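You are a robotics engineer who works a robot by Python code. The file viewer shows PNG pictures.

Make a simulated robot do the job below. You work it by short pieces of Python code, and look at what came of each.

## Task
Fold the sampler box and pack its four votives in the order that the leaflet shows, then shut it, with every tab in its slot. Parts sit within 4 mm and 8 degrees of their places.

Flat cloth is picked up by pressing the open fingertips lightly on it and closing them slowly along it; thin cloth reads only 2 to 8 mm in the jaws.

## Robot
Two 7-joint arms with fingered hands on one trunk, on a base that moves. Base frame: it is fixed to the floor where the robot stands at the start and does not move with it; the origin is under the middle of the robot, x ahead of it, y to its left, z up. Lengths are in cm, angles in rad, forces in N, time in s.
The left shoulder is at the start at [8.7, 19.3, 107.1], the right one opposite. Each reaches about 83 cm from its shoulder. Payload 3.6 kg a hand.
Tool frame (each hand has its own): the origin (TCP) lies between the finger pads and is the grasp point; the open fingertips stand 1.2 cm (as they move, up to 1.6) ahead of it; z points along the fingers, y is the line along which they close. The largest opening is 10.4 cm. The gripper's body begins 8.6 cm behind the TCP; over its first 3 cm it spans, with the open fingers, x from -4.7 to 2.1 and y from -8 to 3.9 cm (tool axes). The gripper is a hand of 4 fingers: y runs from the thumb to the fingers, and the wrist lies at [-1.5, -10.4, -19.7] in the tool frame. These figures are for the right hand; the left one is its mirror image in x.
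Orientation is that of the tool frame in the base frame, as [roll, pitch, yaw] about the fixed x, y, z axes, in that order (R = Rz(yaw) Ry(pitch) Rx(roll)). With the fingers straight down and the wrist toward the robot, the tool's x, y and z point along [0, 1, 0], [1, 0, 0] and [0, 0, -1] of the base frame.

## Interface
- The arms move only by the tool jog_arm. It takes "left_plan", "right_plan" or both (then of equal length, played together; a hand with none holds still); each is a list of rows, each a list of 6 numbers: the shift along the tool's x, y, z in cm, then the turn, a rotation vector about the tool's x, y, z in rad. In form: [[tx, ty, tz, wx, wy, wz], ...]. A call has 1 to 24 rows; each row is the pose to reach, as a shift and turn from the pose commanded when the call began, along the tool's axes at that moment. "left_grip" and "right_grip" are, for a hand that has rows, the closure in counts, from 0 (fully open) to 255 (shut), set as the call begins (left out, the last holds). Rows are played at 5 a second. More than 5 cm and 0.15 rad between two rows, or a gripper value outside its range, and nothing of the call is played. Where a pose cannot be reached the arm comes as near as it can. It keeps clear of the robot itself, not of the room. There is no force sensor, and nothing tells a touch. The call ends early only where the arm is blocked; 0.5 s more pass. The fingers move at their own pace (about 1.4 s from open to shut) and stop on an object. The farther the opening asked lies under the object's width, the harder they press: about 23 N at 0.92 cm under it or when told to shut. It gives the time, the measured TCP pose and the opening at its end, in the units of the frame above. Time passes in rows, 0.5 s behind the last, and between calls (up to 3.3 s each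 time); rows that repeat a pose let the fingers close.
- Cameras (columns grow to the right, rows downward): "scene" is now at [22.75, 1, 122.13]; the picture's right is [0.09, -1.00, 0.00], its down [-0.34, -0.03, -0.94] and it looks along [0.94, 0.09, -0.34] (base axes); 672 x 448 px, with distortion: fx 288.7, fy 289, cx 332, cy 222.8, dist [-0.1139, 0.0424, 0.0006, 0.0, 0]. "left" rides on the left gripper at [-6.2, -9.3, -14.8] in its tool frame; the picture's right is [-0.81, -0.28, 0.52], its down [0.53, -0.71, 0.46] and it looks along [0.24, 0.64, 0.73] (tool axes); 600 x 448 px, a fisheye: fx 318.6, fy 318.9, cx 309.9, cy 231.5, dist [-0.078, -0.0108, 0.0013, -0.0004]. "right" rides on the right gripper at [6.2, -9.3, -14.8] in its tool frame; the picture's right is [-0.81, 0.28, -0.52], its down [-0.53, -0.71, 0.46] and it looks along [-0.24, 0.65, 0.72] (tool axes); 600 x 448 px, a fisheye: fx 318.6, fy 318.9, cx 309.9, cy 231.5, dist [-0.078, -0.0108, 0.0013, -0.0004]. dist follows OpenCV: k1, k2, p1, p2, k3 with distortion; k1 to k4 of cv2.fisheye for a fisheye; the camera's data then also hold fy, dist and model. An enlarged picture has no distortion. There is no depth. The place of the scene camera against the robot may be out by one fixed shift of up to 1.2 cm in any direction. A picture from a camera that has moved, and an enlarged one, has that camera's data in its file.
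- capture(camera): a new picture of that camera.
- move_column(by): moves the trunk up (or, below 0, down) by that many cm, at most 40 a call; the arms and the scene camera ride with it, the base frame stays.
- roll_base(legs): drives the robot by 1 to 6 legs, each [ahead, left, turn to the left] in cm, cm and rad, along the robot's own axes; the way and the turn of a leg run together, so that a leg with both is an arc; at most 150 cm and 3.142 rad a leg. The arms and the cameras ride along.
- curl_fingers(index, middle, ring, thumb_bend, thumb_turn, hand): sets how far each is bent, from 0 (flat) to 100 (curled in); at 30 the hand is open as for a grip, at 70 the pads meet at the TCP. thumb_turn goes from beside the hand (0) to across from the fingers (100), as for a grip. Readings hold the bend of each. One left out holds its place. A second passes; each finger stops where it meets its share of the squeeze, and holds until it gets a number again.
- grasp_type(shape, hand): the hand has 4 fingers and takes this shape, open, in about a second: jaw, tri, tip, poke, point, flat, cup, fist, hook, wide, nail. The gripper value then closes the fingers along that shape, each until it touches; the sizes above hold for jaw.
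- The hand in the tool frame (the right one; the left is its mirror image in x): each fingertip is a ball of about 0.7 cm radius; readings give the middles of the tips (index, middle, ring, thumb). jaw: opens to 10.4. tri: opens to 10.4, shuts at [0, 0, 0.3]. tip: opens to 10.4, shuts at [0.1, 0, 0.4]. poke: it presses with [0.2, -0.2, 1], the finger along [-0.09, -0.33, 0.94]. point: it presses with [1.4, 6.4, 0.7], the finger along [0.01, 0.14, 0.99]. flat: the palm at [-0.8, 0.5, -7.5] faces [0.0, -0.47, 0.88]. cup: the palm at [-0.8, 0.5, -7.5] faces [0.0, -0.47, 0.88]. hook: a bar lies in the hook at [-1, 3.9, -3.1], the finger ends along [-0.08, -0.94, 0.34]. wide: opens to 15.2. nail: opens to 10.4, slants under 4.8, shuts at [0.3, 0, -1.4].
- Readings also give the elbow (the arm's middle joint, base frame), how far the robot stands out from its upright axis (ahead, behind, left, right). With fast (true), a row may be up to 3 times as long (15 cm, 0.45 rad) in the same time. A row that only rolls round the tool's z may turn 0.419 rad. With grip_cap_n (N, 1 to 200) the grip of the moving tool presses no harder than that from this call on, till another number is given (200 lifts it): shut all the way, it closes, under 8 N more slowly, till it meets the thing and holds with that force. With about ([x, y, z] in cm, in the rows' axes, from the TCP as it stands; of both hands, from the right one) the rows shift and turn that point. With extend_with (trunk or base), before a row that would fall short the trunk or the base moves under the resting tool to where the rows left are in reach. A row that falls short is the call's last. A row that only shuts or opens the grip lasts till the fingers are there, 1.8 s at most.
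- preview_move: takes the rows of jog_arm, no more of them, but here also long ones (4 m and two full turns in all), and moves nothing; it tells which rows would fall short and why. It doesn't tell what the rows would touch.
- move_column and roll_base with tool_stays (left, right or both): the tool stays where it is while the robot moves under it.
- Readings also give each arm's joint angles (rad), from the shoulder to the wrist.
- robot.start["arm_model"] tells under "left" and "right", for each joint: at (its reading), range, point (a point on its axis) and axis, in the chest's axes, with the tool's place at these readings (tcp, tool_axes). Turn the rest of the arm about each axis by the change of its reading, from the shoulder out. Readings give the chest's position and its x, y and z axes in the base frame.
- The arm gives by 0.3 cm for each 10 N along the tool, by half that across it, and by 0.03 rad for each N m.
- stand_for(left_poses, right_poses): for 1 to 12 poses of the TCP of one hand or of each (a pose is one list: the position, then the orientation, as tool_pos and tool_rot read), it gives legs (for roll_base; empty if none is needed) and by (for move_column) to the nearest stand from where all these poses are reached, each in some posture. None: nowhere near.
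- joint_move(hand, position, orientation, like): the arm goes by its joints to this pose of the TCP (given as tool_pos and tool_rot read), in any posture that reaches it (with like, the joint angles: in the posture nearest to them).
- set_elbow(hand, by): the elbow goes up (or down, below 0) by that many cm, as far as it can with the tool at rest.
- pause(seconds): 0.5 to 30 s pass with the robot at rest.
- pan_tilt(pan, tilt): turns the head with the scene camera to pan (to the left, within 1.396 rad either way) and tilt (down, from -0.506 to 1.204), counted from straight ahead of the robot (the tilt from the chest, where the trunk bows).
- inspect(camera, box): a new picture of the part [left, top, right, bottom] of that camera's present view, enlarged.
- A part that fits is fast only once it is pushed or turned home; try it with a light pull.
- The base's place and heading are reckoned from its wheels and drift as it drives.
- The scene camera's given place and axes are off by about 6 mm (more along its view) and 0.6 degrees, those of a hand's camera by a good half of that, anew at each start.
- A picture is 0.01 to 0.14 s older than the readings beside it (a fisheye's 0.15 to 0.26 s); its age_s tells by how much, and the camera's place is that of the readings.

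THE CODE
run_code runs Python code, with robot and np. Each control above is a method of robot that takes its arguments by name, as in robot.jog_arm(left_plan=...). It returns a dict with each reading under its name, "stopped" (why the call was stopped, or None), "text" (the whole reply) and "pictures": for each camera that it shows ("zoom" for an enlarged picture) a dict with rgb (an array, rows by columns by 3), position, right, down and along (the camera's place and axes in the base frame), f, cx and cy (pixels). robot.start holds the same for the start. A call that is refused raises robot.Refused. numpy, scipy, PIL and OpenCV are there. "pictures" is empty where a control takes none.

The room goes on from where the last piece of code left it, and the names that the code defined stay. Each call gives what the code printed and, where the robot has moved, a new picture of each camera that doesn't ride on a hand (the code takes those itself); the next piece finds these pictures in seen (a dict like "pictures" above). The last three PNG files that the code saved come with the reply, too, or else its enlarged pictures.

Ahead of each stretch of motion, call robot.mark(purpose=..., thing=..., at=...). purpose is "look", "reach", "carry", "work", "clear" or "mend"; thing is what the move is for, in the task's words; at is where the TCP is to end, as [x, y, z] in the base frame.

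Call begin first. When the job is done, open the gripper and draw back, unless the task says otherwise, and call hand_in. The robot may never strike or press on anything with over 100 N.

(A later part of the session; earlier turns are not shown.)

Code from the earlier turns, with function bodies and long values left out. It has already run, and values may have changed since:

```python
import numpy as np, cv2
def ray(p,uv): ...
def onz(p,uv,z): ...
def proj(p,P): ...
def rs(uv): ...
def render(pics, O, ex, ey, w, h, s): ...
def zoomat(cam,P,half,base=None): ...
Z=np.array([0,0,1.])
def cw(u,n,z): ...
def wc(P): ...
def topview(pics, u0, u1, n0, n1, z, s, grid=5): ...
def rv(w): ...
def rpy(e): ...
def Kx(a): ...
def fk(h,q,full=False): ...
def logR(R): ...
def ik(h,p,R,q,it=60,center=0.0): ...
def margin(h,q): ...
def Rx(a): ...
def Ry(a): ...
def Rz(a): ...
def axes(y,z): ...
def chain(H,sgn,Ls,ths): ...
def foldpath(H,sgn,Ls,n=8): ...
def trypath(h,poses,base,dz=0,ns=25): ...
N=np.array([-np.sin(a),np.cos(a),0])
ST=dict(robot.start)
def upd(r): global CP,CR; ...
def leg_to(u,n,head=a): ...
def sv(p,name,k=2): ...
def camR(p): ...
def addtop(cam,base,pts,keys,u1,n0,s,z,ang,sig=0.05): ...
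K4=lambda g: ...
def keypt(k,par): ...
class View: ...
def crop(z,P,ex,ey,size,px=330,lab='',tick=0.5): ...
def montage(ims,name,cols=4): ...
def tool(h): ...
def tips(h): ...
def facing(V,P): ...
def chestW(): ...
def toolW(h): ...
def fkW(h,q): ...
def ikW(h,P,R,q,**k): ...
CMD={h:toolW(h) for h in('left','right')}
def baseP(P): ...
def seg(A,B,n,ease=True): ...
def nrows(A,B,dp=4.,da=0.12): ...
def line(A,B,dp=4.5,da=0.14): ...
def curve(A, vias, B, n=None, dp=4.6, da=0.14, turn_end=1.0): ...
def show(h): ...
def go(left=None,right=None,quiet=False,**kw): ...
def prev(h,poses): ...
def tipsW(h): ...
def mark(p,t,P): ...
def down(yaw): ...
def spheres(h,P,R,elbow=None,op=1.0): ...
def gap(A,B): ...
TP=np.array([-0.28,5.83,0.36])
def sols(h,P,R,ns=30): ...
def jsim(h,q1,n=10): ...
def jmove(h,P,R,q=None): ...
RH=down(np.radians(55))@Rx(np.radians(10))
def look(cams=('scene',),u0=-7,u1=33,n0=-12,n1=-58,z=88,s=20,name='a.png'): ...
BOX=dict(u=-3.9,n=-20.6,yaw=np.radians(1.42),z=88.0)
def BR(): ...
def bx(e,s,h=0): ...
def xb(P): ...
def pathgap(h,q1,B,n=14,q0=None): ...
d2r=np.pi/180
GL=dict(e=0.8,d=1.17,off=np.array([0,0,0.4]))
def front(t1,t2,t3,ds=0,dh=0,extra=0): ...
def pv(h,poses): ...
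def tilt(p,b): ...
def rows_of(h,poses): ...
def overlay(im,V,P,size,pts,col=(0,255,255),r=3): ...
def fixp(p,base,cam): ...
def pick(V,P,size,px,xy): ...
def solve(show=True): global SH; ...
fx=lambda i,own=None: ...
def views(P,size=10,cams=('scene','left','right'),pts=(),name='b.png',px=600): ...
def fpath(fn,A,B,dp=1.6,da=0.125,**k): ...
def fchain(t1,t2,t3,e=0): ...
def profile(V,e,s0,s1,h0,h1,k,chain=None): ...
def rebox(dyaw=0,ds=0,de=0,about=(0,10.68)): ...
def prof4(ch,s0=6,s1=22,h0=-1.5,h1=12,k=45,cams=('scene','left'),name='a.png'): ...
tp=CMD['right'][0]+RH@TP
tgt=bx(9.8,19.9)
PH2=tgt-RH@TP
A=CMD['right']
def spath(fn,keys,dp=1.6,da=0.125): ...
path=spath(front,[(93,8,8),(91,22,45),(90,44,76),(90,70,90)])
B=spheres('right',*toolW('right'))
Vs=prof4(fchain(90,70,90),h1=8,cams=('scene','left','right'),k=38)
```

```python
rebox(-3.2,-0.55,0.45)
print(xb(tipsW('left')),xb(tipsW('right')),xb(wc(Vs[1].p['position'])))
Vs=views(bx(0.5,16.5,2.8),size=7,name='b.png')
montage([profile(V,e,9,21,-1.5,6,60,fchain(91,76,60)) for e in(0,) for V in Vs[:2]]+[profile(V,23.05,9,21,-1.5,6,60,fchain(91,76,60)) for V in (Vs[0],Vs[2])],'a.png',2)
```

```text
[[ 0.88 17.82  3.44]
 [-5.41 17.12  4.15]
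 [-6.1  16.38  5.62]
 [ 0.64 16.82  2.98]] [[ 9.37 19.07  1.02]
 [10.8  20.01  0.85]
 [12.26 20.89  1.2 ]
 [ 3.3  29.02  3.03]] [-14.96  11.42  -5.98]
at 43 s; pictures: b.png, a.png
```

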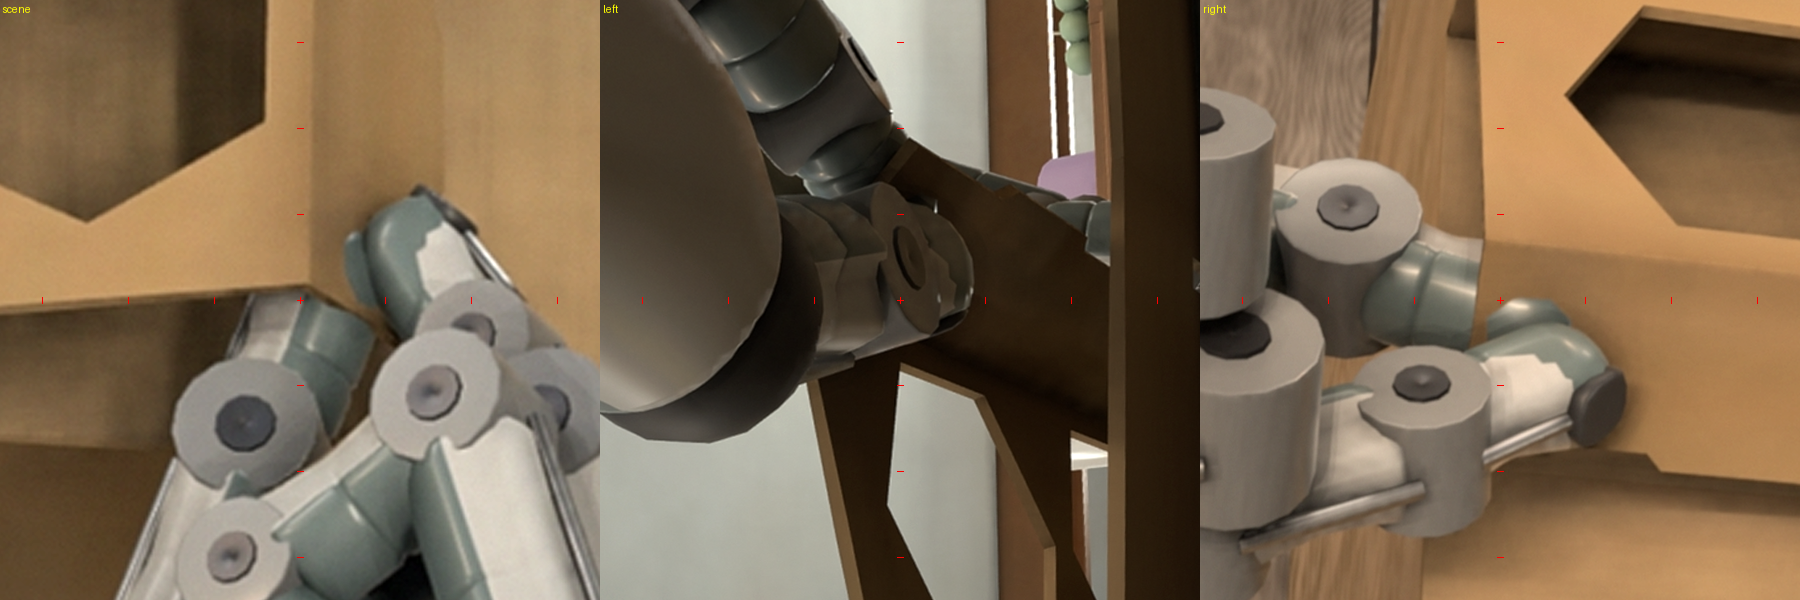

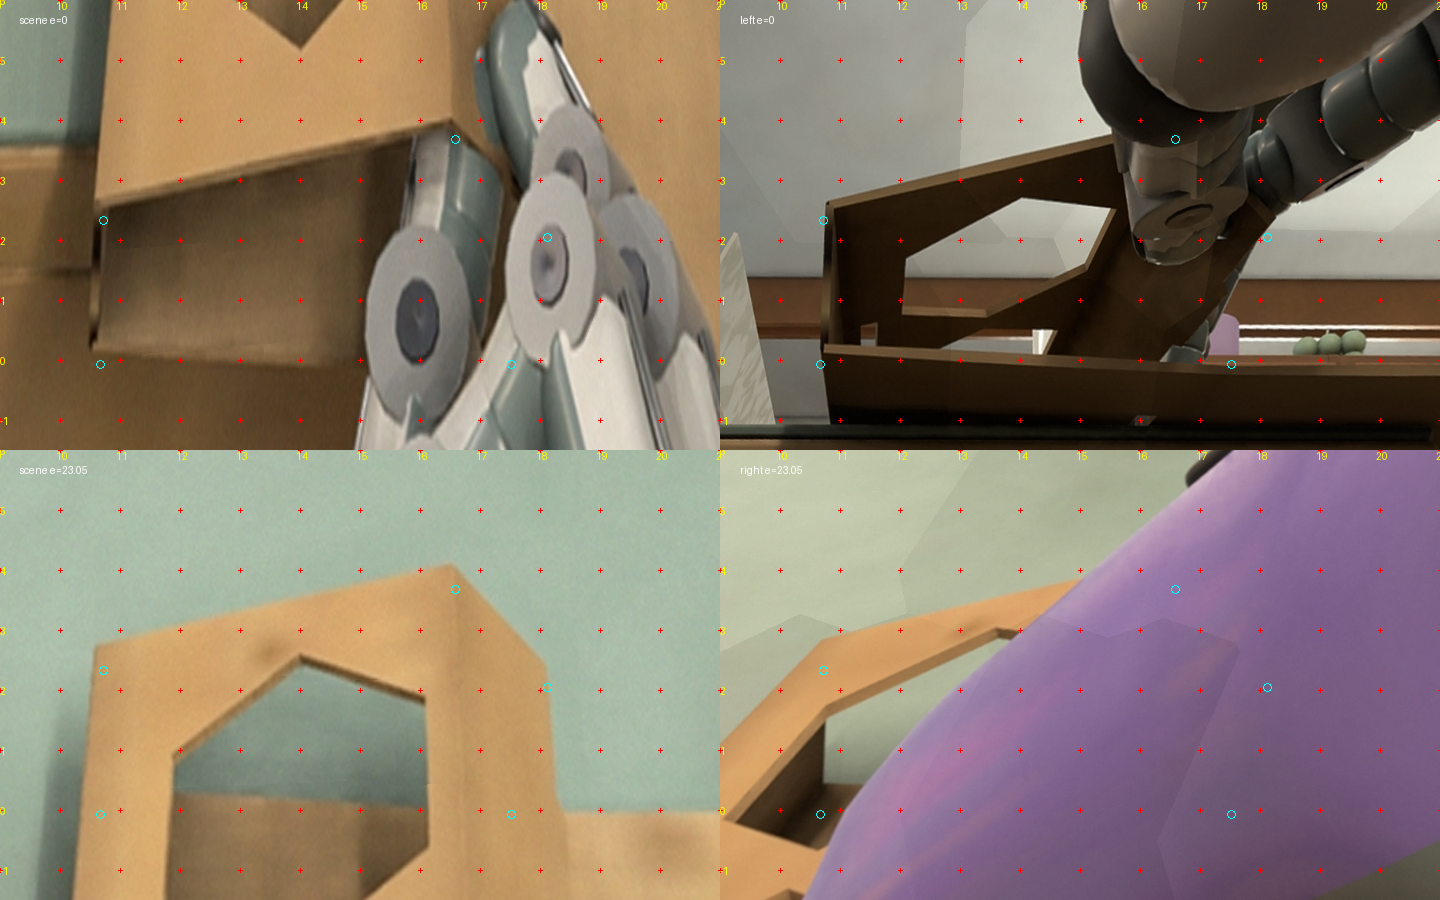

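```python
GL['e']=xb(toolW('left')[0]+toolW('left')[1]@GL['off'])[0];print(GL,xb(toolW('left')[0]+toolW('left')[1]@GL['off']))
def hand(s,h,c,e=None):
    R=BR()@Rx(c*d2r)@axes([0,0,-1],[1,0,0]);return bx(GL['e'] if e is None else e,s,h)-R@GL['off'],R
for cmax in(270,280,290,300,310):
    print(cmax,pv('left',[hand(17.3-0.8*t,3.3-1.5*t,250+(cmax-250)*t) for t in np.linspace(0.1,1,10)]))
q=np.array(ST['left_joint angles']);print(fkW('left',q)[2][3])
for c in range(250,321,10):
    q,e=ikW('left',*hand(16.8,2,c),q,it=30,center=1.0);print(c,q,round(e,3),fkW('left',q)[2][3])
```

```text
{'e': np.float64(0.9429389569936173), 'd': 1.17, 'off': array([ 0.  , -0.14,  0.45])} [ 0.94 17.16  3.36]
270 every row is in reach
280 every row is in reach
290 every row is in reach
300 every row is in reach
310 every row is in reach
[-33.23  -3.02  99.47]
250 [ 0.27  0.45 -1.06  1.68  0.96  0.64 -2.01] 0.0 [-36.92  -3.91  98.66]
260 [ 0.07  0.34 -0.77  1.76  0.63  0.33 -1.96] 0.0 [-42.24  -6.71  97.92]
270 [-0.03  0.25 -0.63  1.84  0.24  0.12 -1.79] 0.0 [-44.99  -9.1   97.81]
280 [-0.05  0.22 -0.61  1.9  -0.1  -0.05 -1.62] 0.0 [-45.7   -9.88  97.82]
290 [-0.01  0.26 -0.67  1.95 -0.39 -0.23 -1.44] 0.0 [-44.7   -9.02  97.76]
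300 [ 0.09  0.34 -0.82  1.99 -0.56 -0.46 -1.31] 0.0 [-41.66  -6.86  97.81]
310 [ 0.22  0.39 -0.98  2.02 -0.59 -0.7  -1.3 ] 0.0 [-38.03  -5.45  98.07]
320 [ 0.32  0.4  -1.08  2.03 -0.57 -0.9  -1.4 ] 0.0 [-35.48  -5.53  98.2 ]
at 43 s; pictures: scene
```

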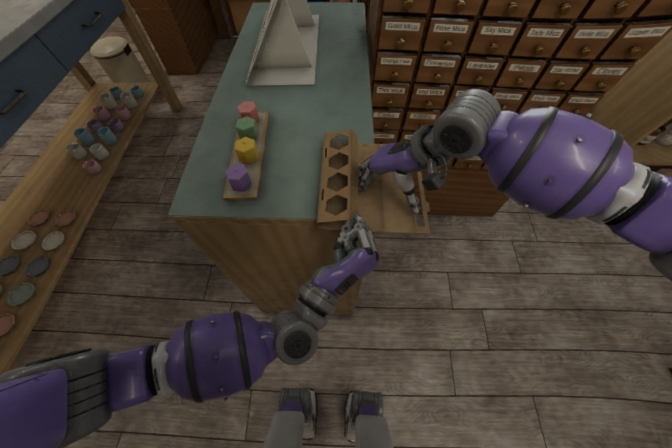

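```python
path=fpath(hand,(17.16,3.36,250),(16.7,2.05,292),da=0.09)
go(left=path);print(ST['left_fingertips'],xb(tipsW('left')));show('right')
def prof3(ch,s0=9,s1=21,h0=-1.5,h1=5,k=60):
    Vs=[View(c) for c in('scene','left','right')]
    montage([profile(V,0,s0,s1,h0,h1,k,ch) for V in Vs[:2]]+[profile(V,23.05,s0,s1,h0,h1,k,ch) for V in (Vs[0],Vs[2])],'a.png',2);return Vs
Vs=prof3(fchain(90,85,90))
```

```text
["left joints allow a turn about the tool's z of: [0.349, -6.283]"]
left tcp [ -3.17 -37.22  90.07] off [ 0.13  0.06 -0.05] rot off deg [ 0.05 -0.17  0.07] open 0.07 q [ 1.29  0.41 -2.26  1.97  2.33  1.31 -3.01]
[[-0.12, 0.43, 0.25], [0.87, -0.21, -5.89], [2.51, -0.44, -6.54], [0.12, -0.7, 0.15]] [[ 0.87 17.12  1.68]
 [-5.27 16.91  2.82]
 [-5.93 17.31  4.42]
 [ 0.77 16.16  2.32]]
right tcp [  2.77 -44.59  90.29] off [-0.04  0.09  0.26] rot off deg [ 0.51 -0.36  0.01] open 10.36 q [ 1.18  0.75 -1.22  1.79  1.09 -1.07 -0.01]
at 45 s; pictures: scene, a.png
```

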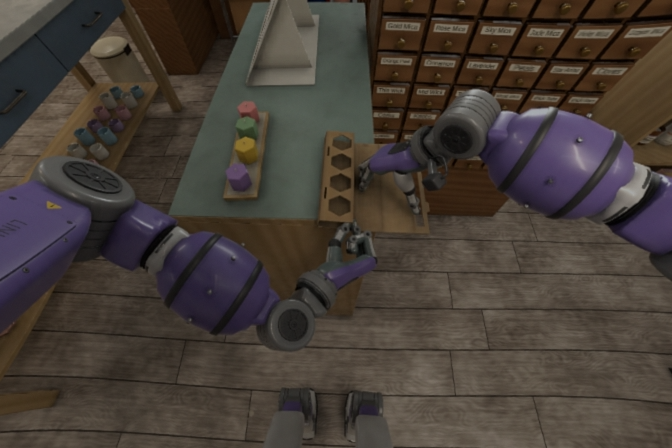

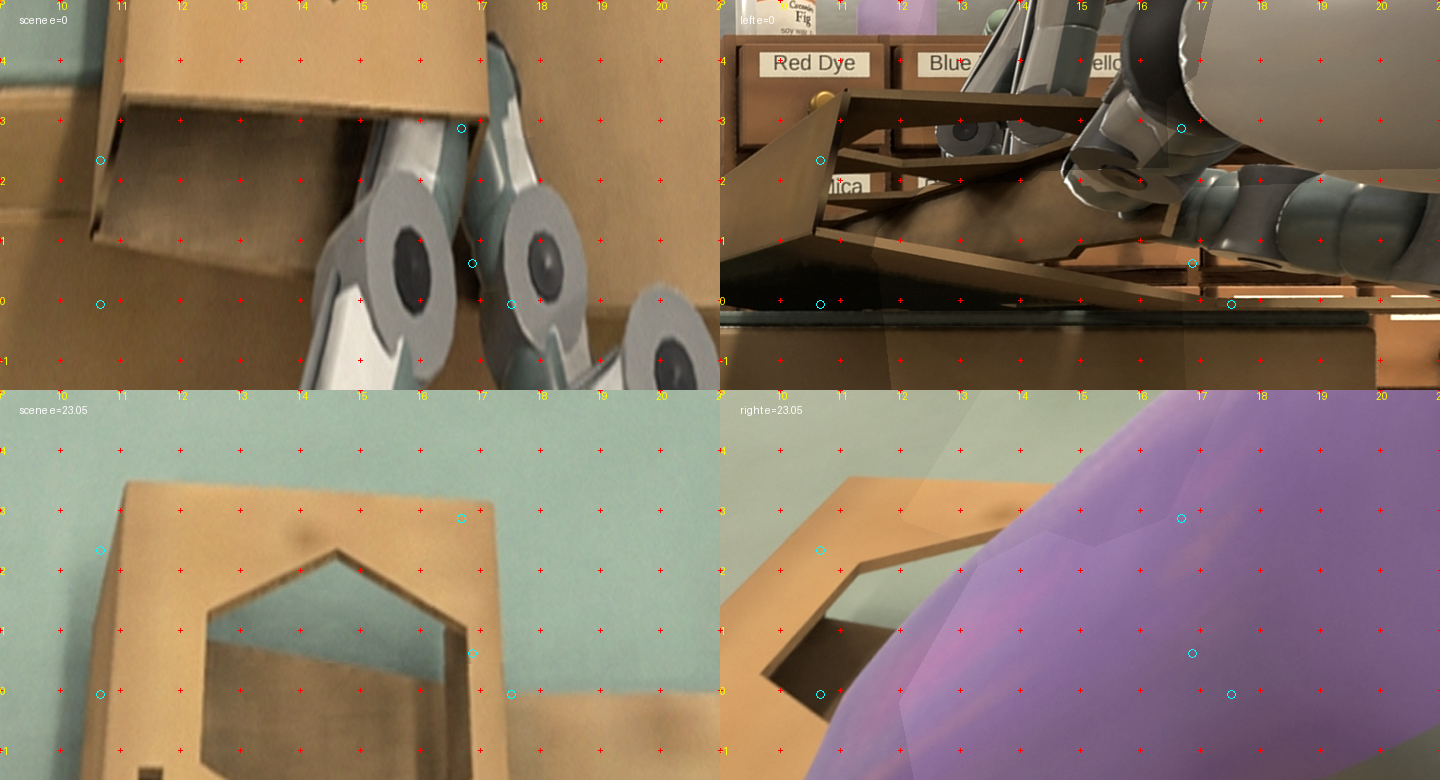

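```python
path=seg(CMD['left'],hand(16.78,1.65,280),4)
go(left=path);print(ST['left_fingertips'],xb(tipsW('left')))
Vs=prof3(fchain(90,88,90))
V=Vs[1];P=cw(*bx(4,16.7,0.3));crop([V.zoom(P,45)],P,-N,-Z,5,800,'left',0.5).save('b.png')
```

```text
["left joints allow a turn about the tool's z of: [0.524, -6.283]"]
left tcp [ -3.21 -37.4   89.89] off [ 0.09 -0.04  0.14] rot off deg [ 0.13 -0.02 -0.24] open 0.07 q [ 1.23  0.43 -2.24  1.9   2.14  1.29 -2.77]
[[-0.12, 0.43, 0.25], [0.87, -0.21, -5.89], [2.51, -0.44, -6.54], [0.11, -0.64, 0.27]] [[ 0.83 17.36  1.58]
 [-5.31 16.87  2.66]
 [-5.96 16.93  4.32]
 [ 0.86 16.34  1.99]]
at 47 s; pictures: scene, a.png, b.png
```

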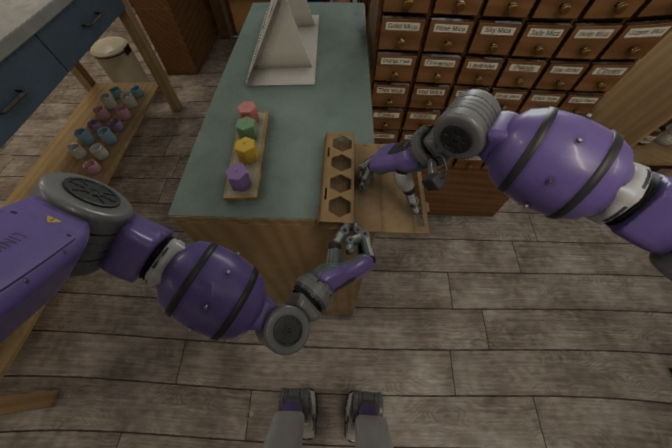

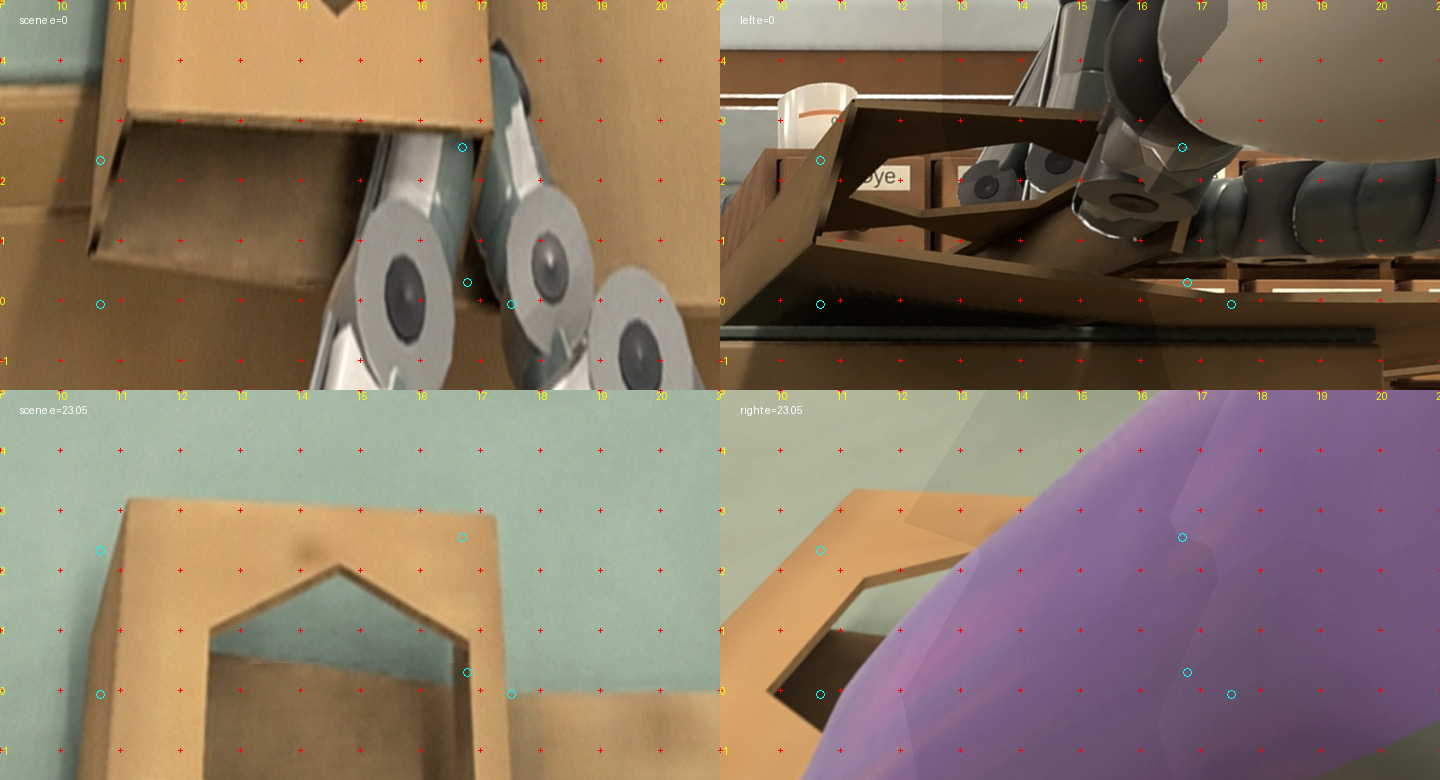

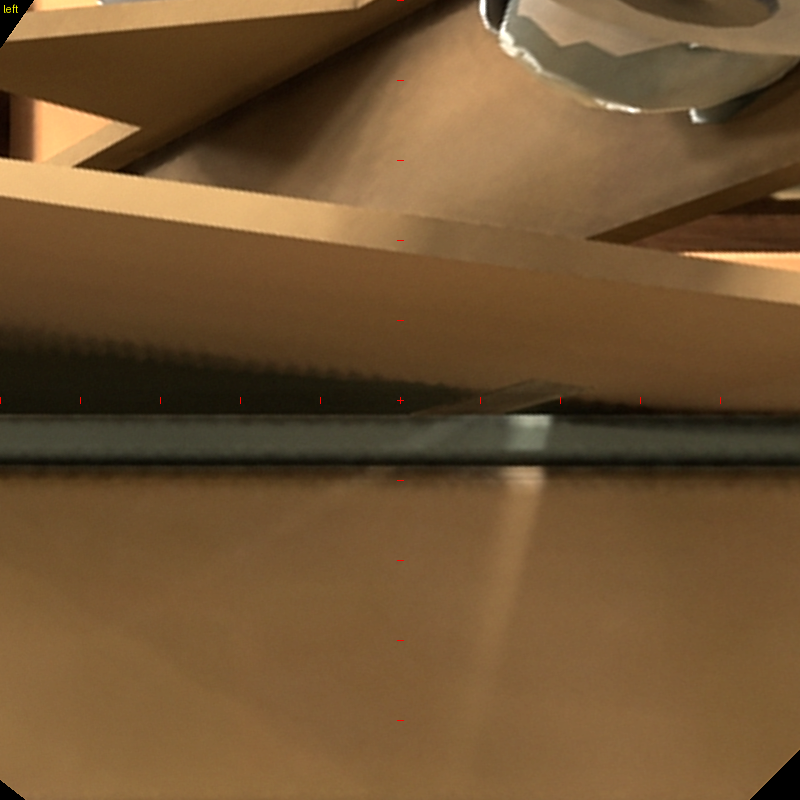

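```python
path=seg(CMD['left'],hand(16.72,1.1,273),4)
go(left=path);print(ST['left_fingertips'],xb(tipsW('left')))
Vs=prof3(fchain(90,90,90))
V=Vs[1];P=cw(*bx(2,16.7,0.3));im1=crop([V.zoom(P,60)],P,-N,-Z,5,700,'left',0.5)
V=Vs[2];P=cw(*bx(4,16.9,0));im2=crop([V.zoom(P,60)],P,*facing(V,P),7,700,'right',0.5)
montage([im1,im2],'b.png',2)
```

```text
["left joints allow a turn about the tool's z of: [0.524, -6.283]"]
left tcp [ -3.26 -37.3   89.28] off [0.04 0.01 0.07] rot off deg [ 0.25  0.15 -0.18] open 0.0 q [ 1.2   0.42 -2.25  1.83  2.04  1.31 -2.62]
[[-0.12, 0.43, 0.25], [0.87, -0.21, -5.89], [2.51, -0.44, -6.54], [0.11, -0.64, 0.27]] [[ 0.78 17.27  1.01]
 [-5.36 16.67  2.06]
 [-6.   16.53  3.71]
 [ 0.8  16.21  1.3 ]]
at 48 s; pictures: scene, a.png, b.png
```

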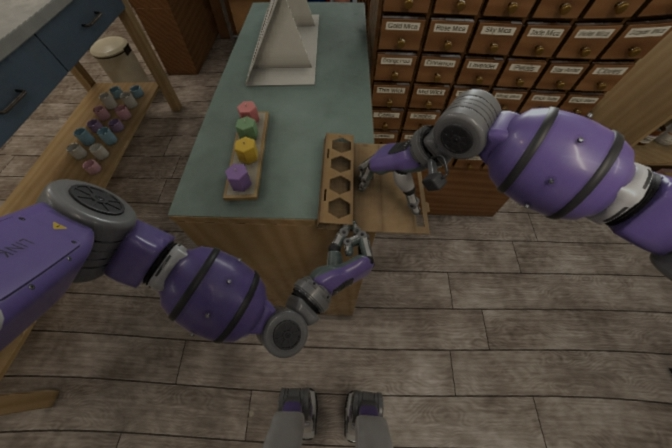

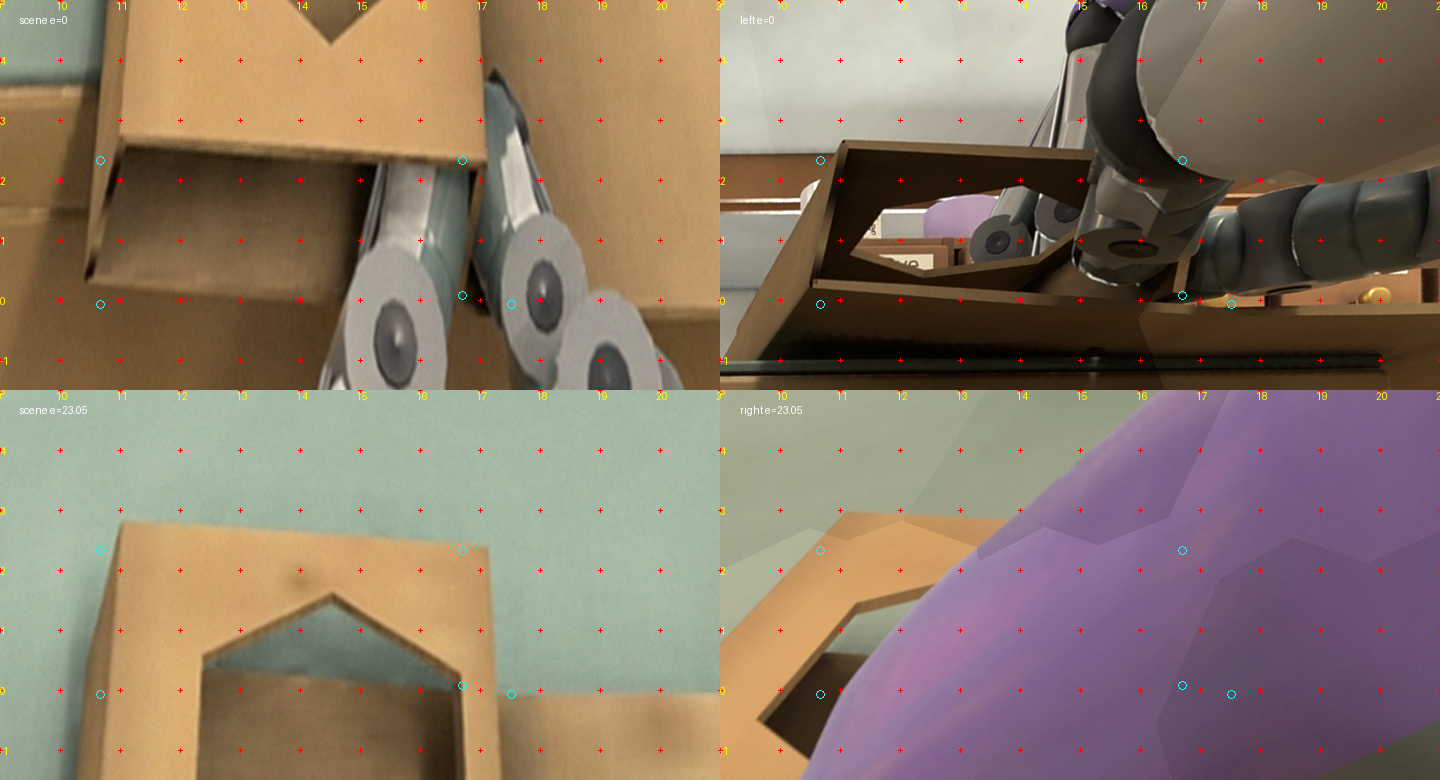

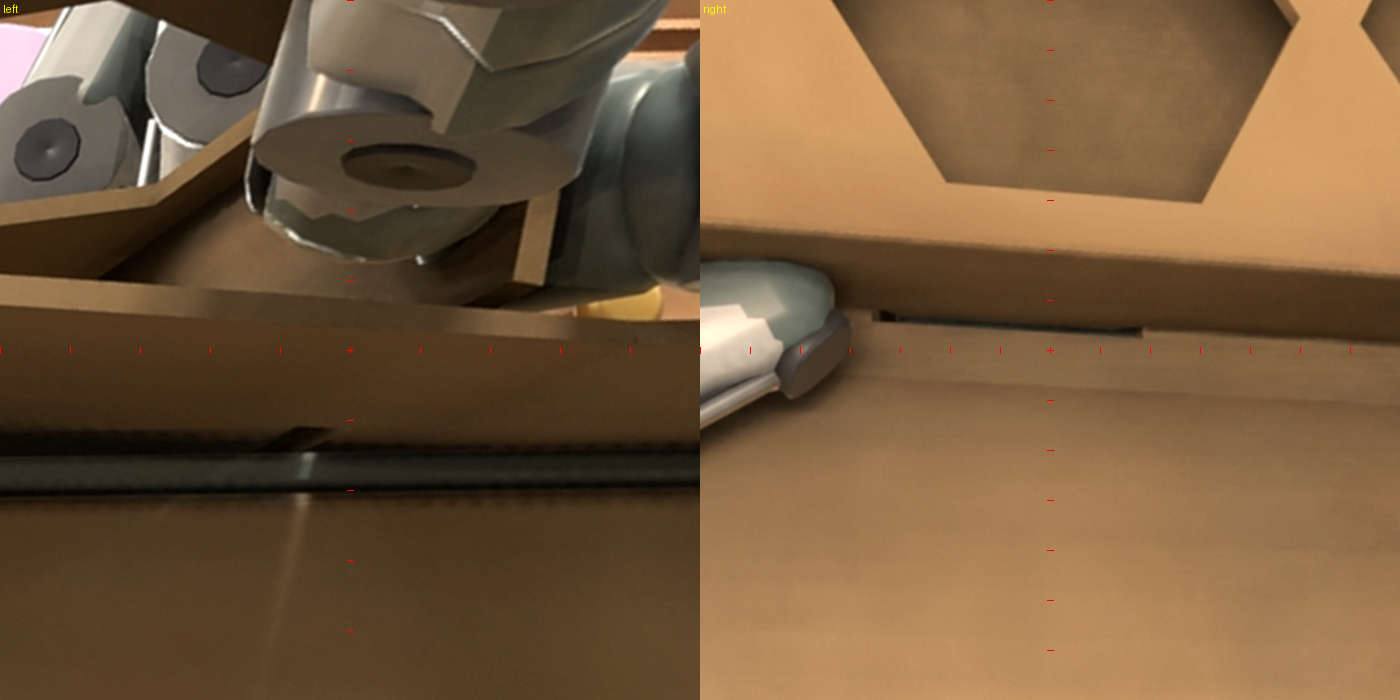

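```python
path=seg(CMD['left'],hand(16.70,0.85,272),2)+seg(hand(16.70,0.85,272),hand(16.52,0.8,262),3)
go(left=path);print(ST['left_fingertips'],xb(tipsW('left')))
def chk():
    Vs=prof3(fchain(90,90,90))
    V=Vs[1];P=cw(*bx(2,16.5,-0.3));im1=crop([V.zoom(P,60)],P,-N,-Z,5,700,'left',0.5)
    V=Vs[2];P=cw(*bx(4,16.9,0));im2=crop([V.zoom(P,60)],P,*facing(V,P),7,700,'right',0.5)
    montage([im1,im2],'b.png',2);return Vs
Vs=chk()
```

```text
["left joints allow a turn about the tool's z of: [0.698, -6.283]"]
left tcp [ -3.26 -37.2   89.3 ] off [ 0.04 -0.1   0.36] rot off deg [-0.24 -0.13  0.16] open 0.0 q [ 1.1   0.44 -2.18  1.74  1.86  1.33 -2.4 ]
[[-0.12, 0.43, 0.25], [0.87, -0.21, -5.89], [2.51, -0.44, -6.54], [0.32, -0.51, 0.2]] [[ 0.78 17.2   1.12]
 [-5.36 16.44  2.  ]
 [-6.02 15.98  3.59]
 [ 0.73 16.2   1.42]]
at 49 s; pictures: scene, a.png, b.png
```

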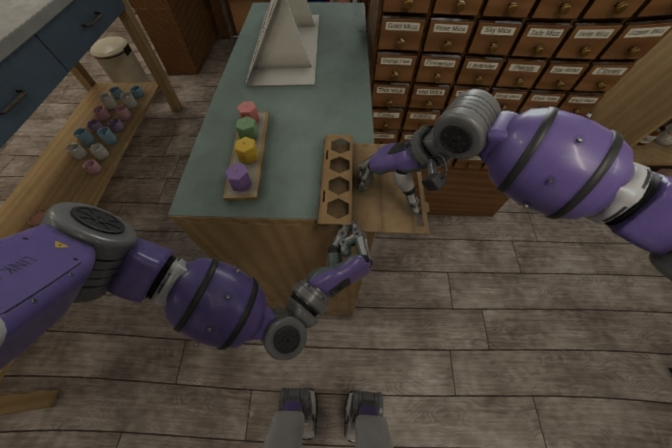

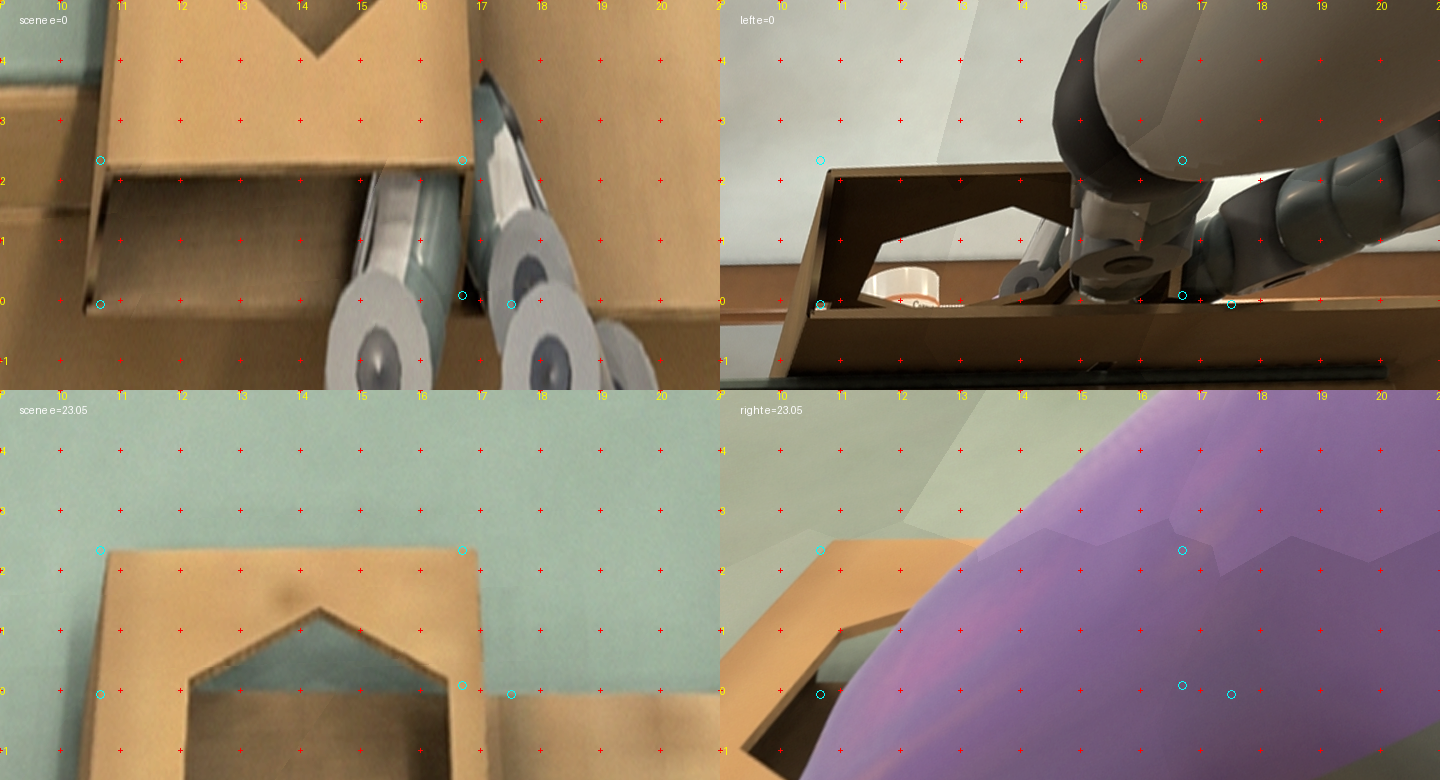

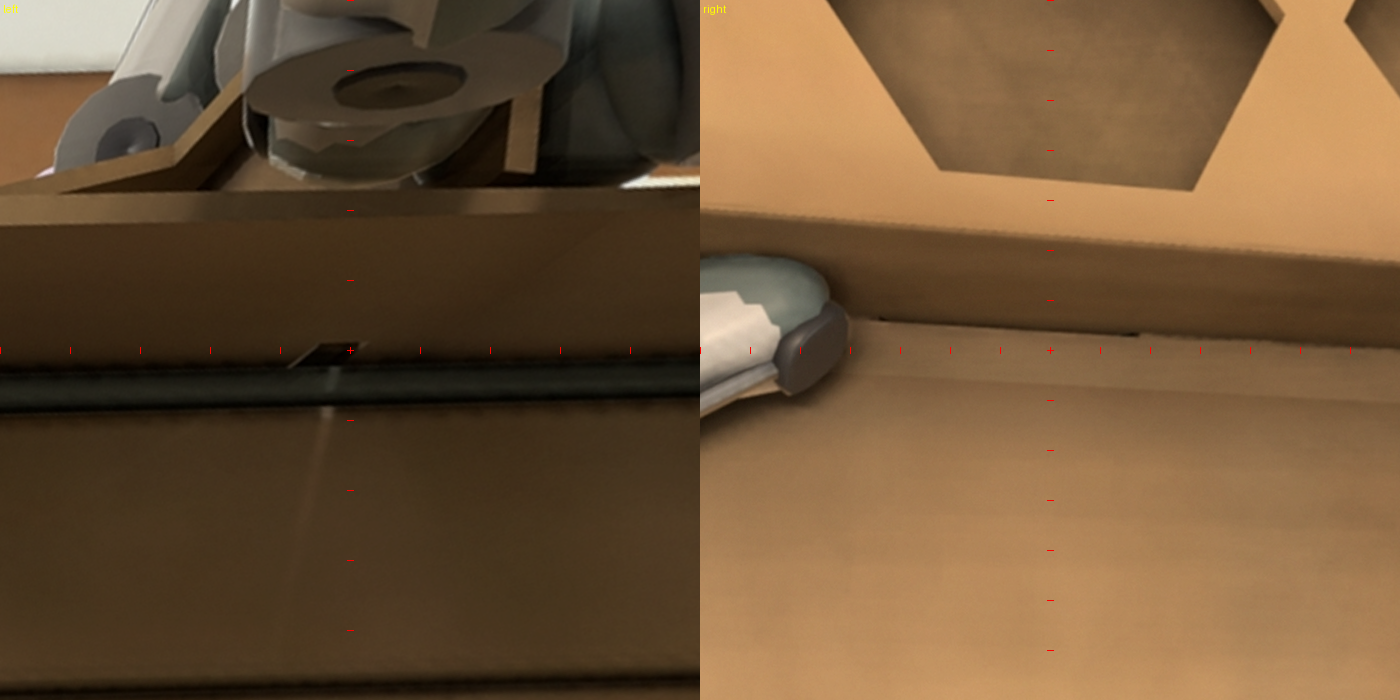

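```python
H1_=hand(16.42,1.08,262)
path=seg(CMD['left'],H1_,2)+seg(H1_,hand(16.5,1.55,264),3)
go(left=path);print(ST['left_fingertips'],xb(tipsW('left')));show('right')
Vs=chk()
```

```text
["left joints allow a turn about the tool's z of: [0.698, -6.283]"]
left tcp [ -3.33 -37.12  89.65] off [-0.03 -0.03 -0.04] rot off deg [ 0.    0.19 -0.09] open 0.0 q [ 1.12  0.46 -2.18  1.78  1.89  1.31 -2.46]
[[-0.12, 0.43, 0.25], [0.87, -0.21, -5.89], [2.51, -0.44, -6.54], [0.23, -0.69, 0.13]] [[ 0.71 17.11  1.45]
 [-5.43 16.36  2.39]
 [-6.07 15.96  4.  ]
 [ 0.59 15.96  1.69]]
right tcp [  2.78 -44.54  90.34] off [-0.03  0.14  0.31] rot off deg [ 0.56 -0.39  0.13] open 10.4 q [ 1.18  0.75 -1.22  1.79  1.09 -1.07 -0.01]
at 51 s; pictures: scene, a.png, b.png
```

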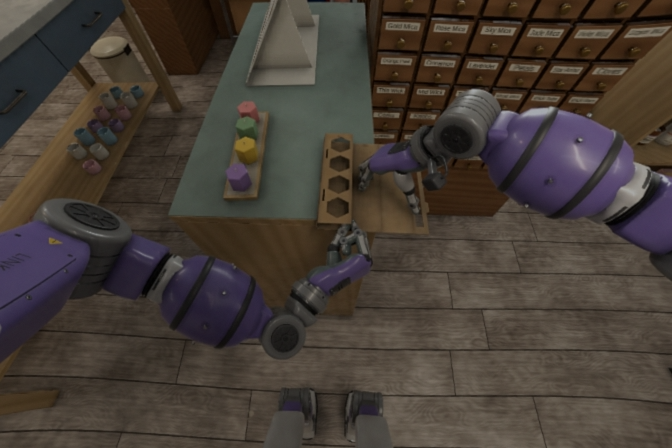

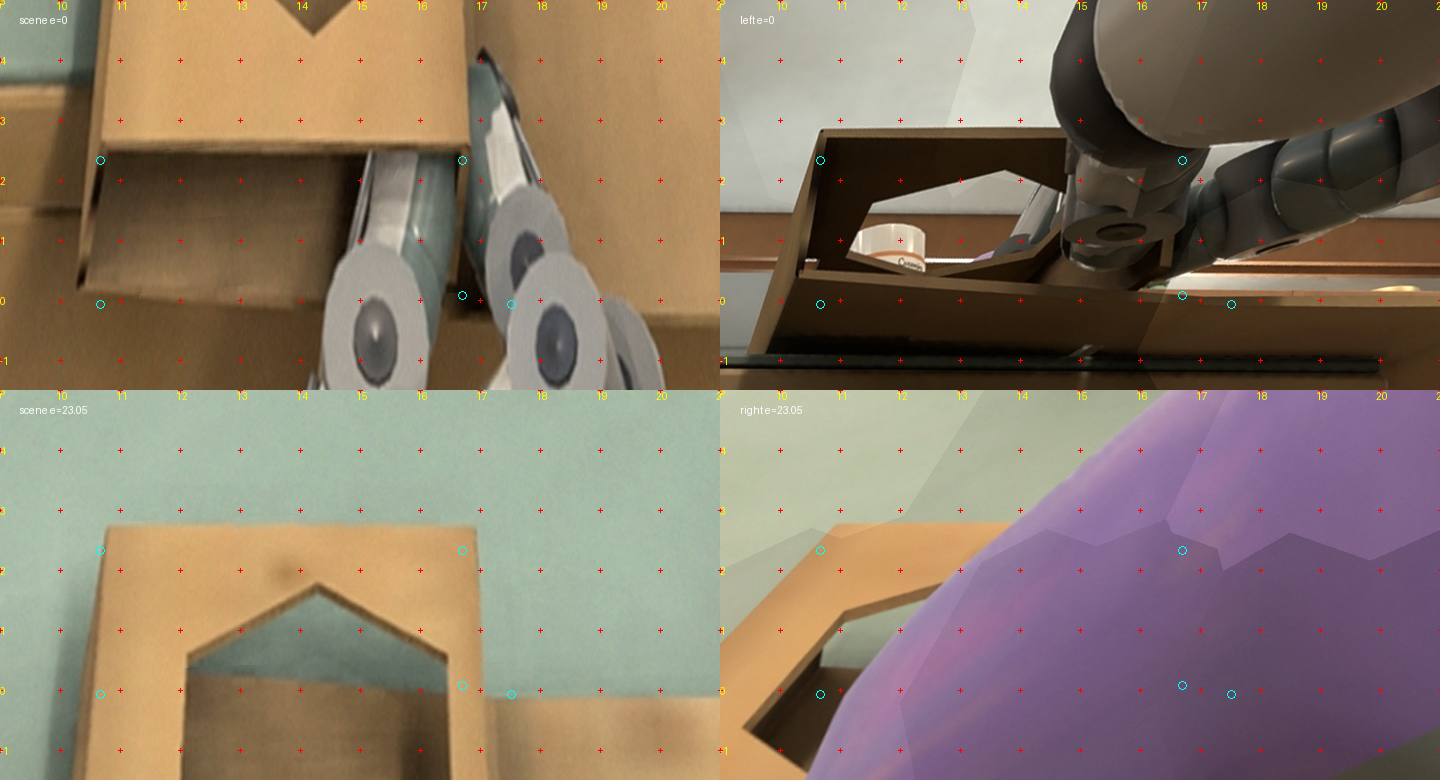

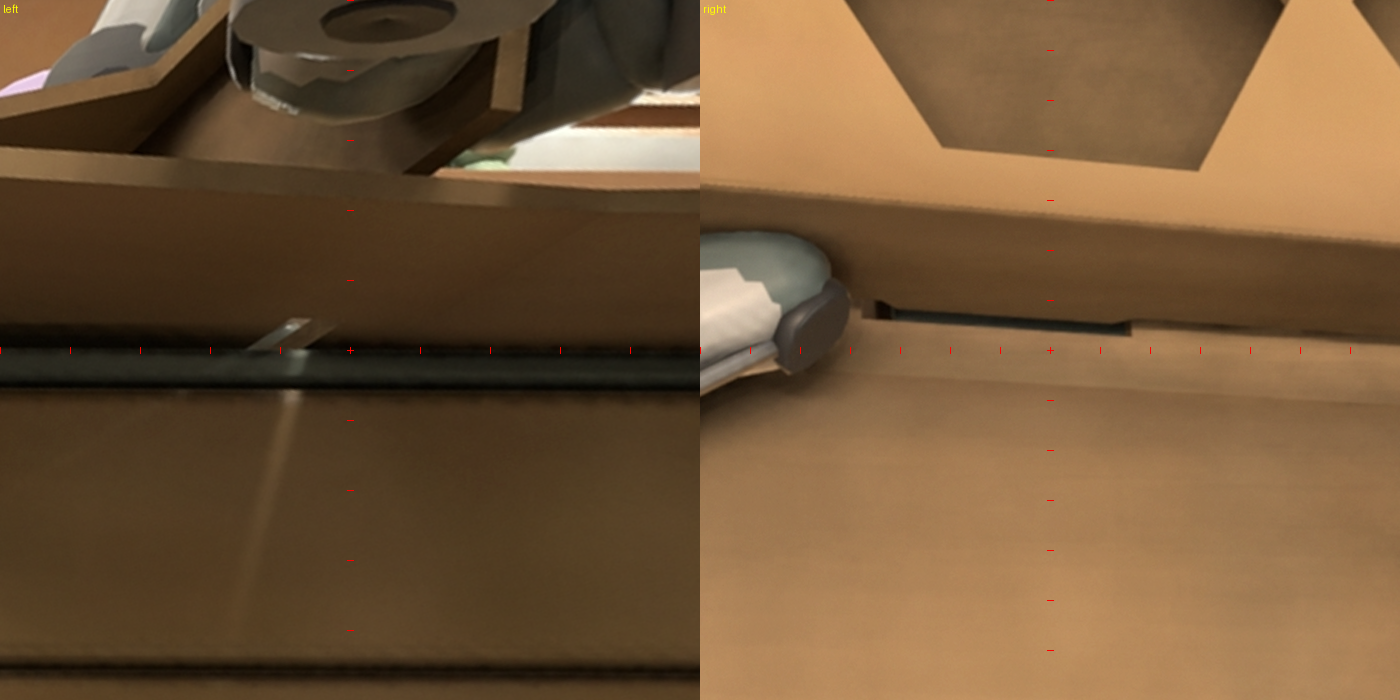

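```python
rebox(-0.2,-0.31,0.05)
GL['e']=xb(CMD['left'][0]+CMD['left'][1]@GL['off'])[0];GL['d']=1.15
def front2(t1,t2,t3,lag):
    s,h,c=10.68,-0.075,0
    for L,t in zip((2.40,6.03,GL['d']),(t1,t2,t3)):
        c+=t*d2r;s-=L*np.cos(c);h+=L*np.sin(c)
    return hand(s,h,c/d2r+lag)
print(xb(CMD['left'][0]+CMD['left'][1]@GL['off']),xb(front2(99,81,95,-11)[0]+front2(99,81,95,-11)[1]@GL['off']))
mark('mend','square the front wall of the sampler box',front2(80,81,95,-15)[0])
path=seg(CMD['left'],front2(80,81,95,-15),6)
PH3=CMD['right'][0]+[0,0,-0.15]
go(left=path,right=seg(CMD['right'],(PH3,RH),1));print(ST['left_fingertips'],xb(tipsW('left')))
Vs=prof3(fchain(80,81,95),h1=6)
```

```text
[ 0.91 16.81  1.55] [ 0.91 16.99  1.15]
["left joints allow a turn about the tool's z of: [1.222, -6.283]", "right joints allow a turn about the tool's z of: [1.571, -2.793]"]
left tcp [ -3.14 -36.61  91.41] off [ 0.15 -0.11  0.09] rot off deg [ 0.08 -0.08 -0.2 ] open 0.0 q [ 1.05  0.44 -2.14  1.68  1.68  1.46 -2.05]
right tcp [  2.78 -44.51  90.3 ] off [-0.03  0.17  0.42] rot off deg [ 0.83 -0.71  0.3 ] open 10.4 q [ 1.17  0.76 -1.22  1.8   1.09 -1.06 -0.01]
[[-0.12, 0.43, 0.25], [0.87, -0.21, -5.89], [2.51, -0.44, -6.54], [0.08, -0.58, 0.26]] [[ 0.86 16.91  3.39]
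 [-5.28 15.85  3.94]
 [-5.92 14.85  5.26]
 [ 0.87 15.93  3.08]]
at 52 s; pictures: scene, a.png
```

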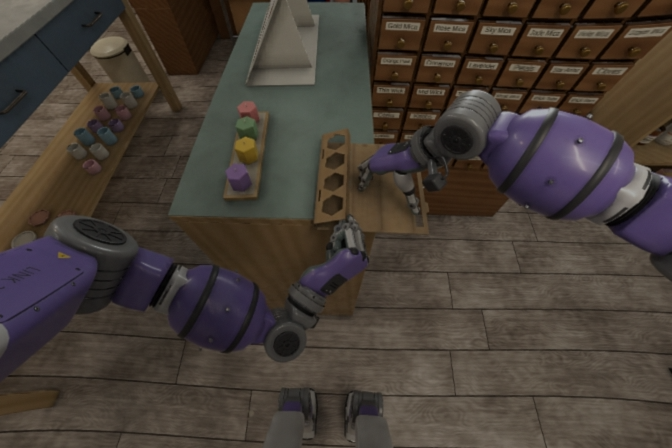

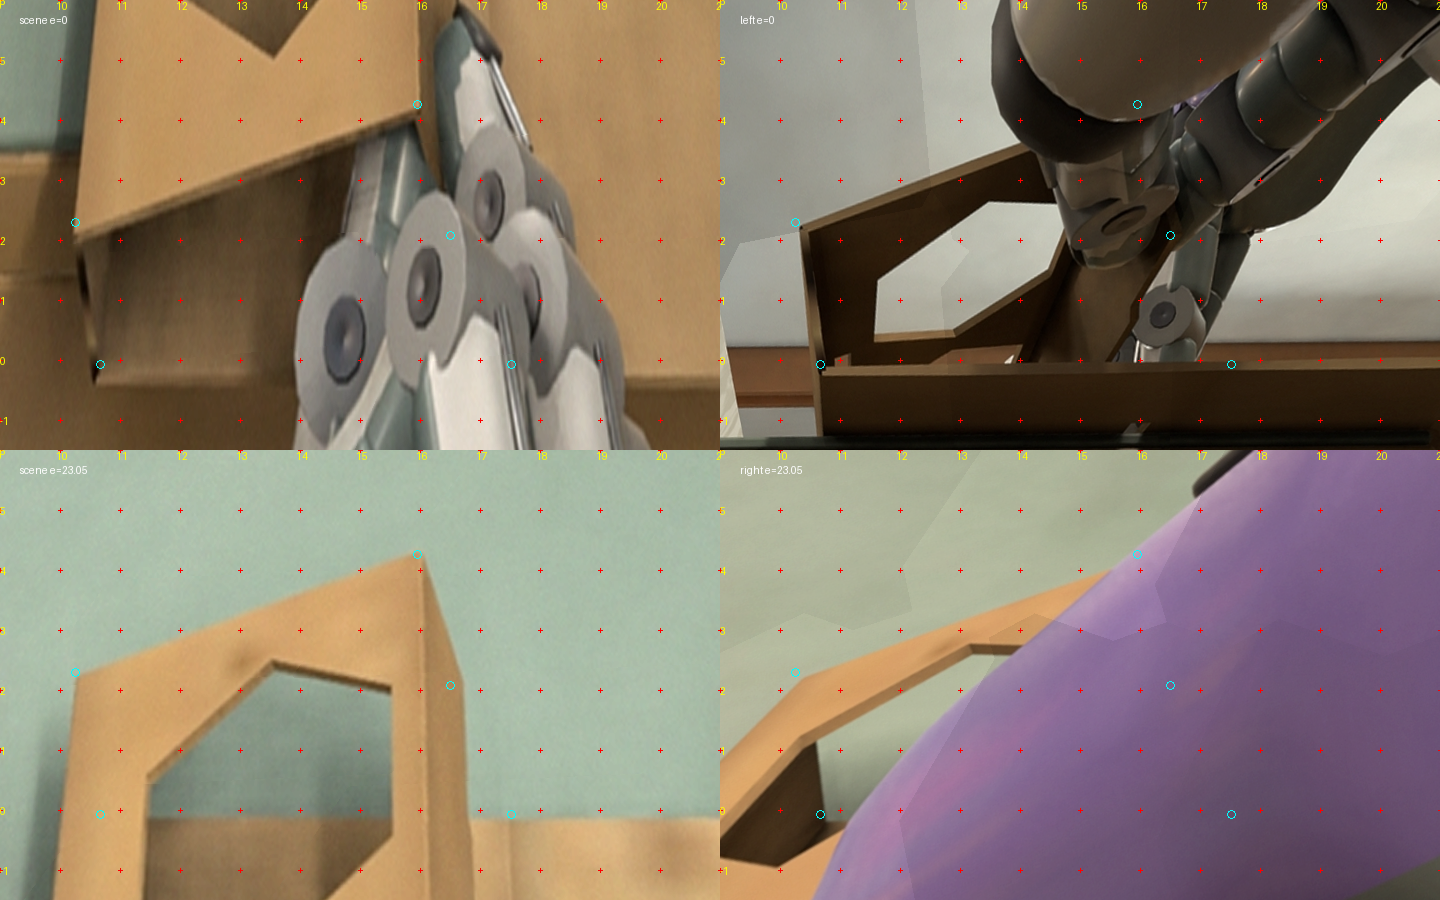

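```python
mark('work','press the deck tabs into their slots',front2(88,92,90,0)[0])
path=fpath(front2,(80,81,95,-15),(87,90,92,3),da=0.09)
go(left=path);print(ST['left_fingertips'],xb(tipsW('left')))
Vs=chk()
```

```text
["left joints allow a turn about the tool's z of: [0.524, -6.283]"]
left tcp [ -3.32 -36.93  89.64] off [-0.03 -0.05  0.04] rot off deg [0.16 0.15 0.08] open 0.0 q [ 1.15  0.47 -2.18  1.85  1.99  1.26 -2.62]
[[-0.12, 0.43, 0.25], [0.87, -0.21, -5.89], [2.51, -0.44, -6.54], [-0.03, -0.57, 0.2]] [[ 0.69 17.21  1.38]
 [-5.45 16.62  2.41]
 [-6.09 16.45  4.06]
 [ 0.64 16.22  1.51]]
at 54 s; pictures: scene, a.png, b.png
```

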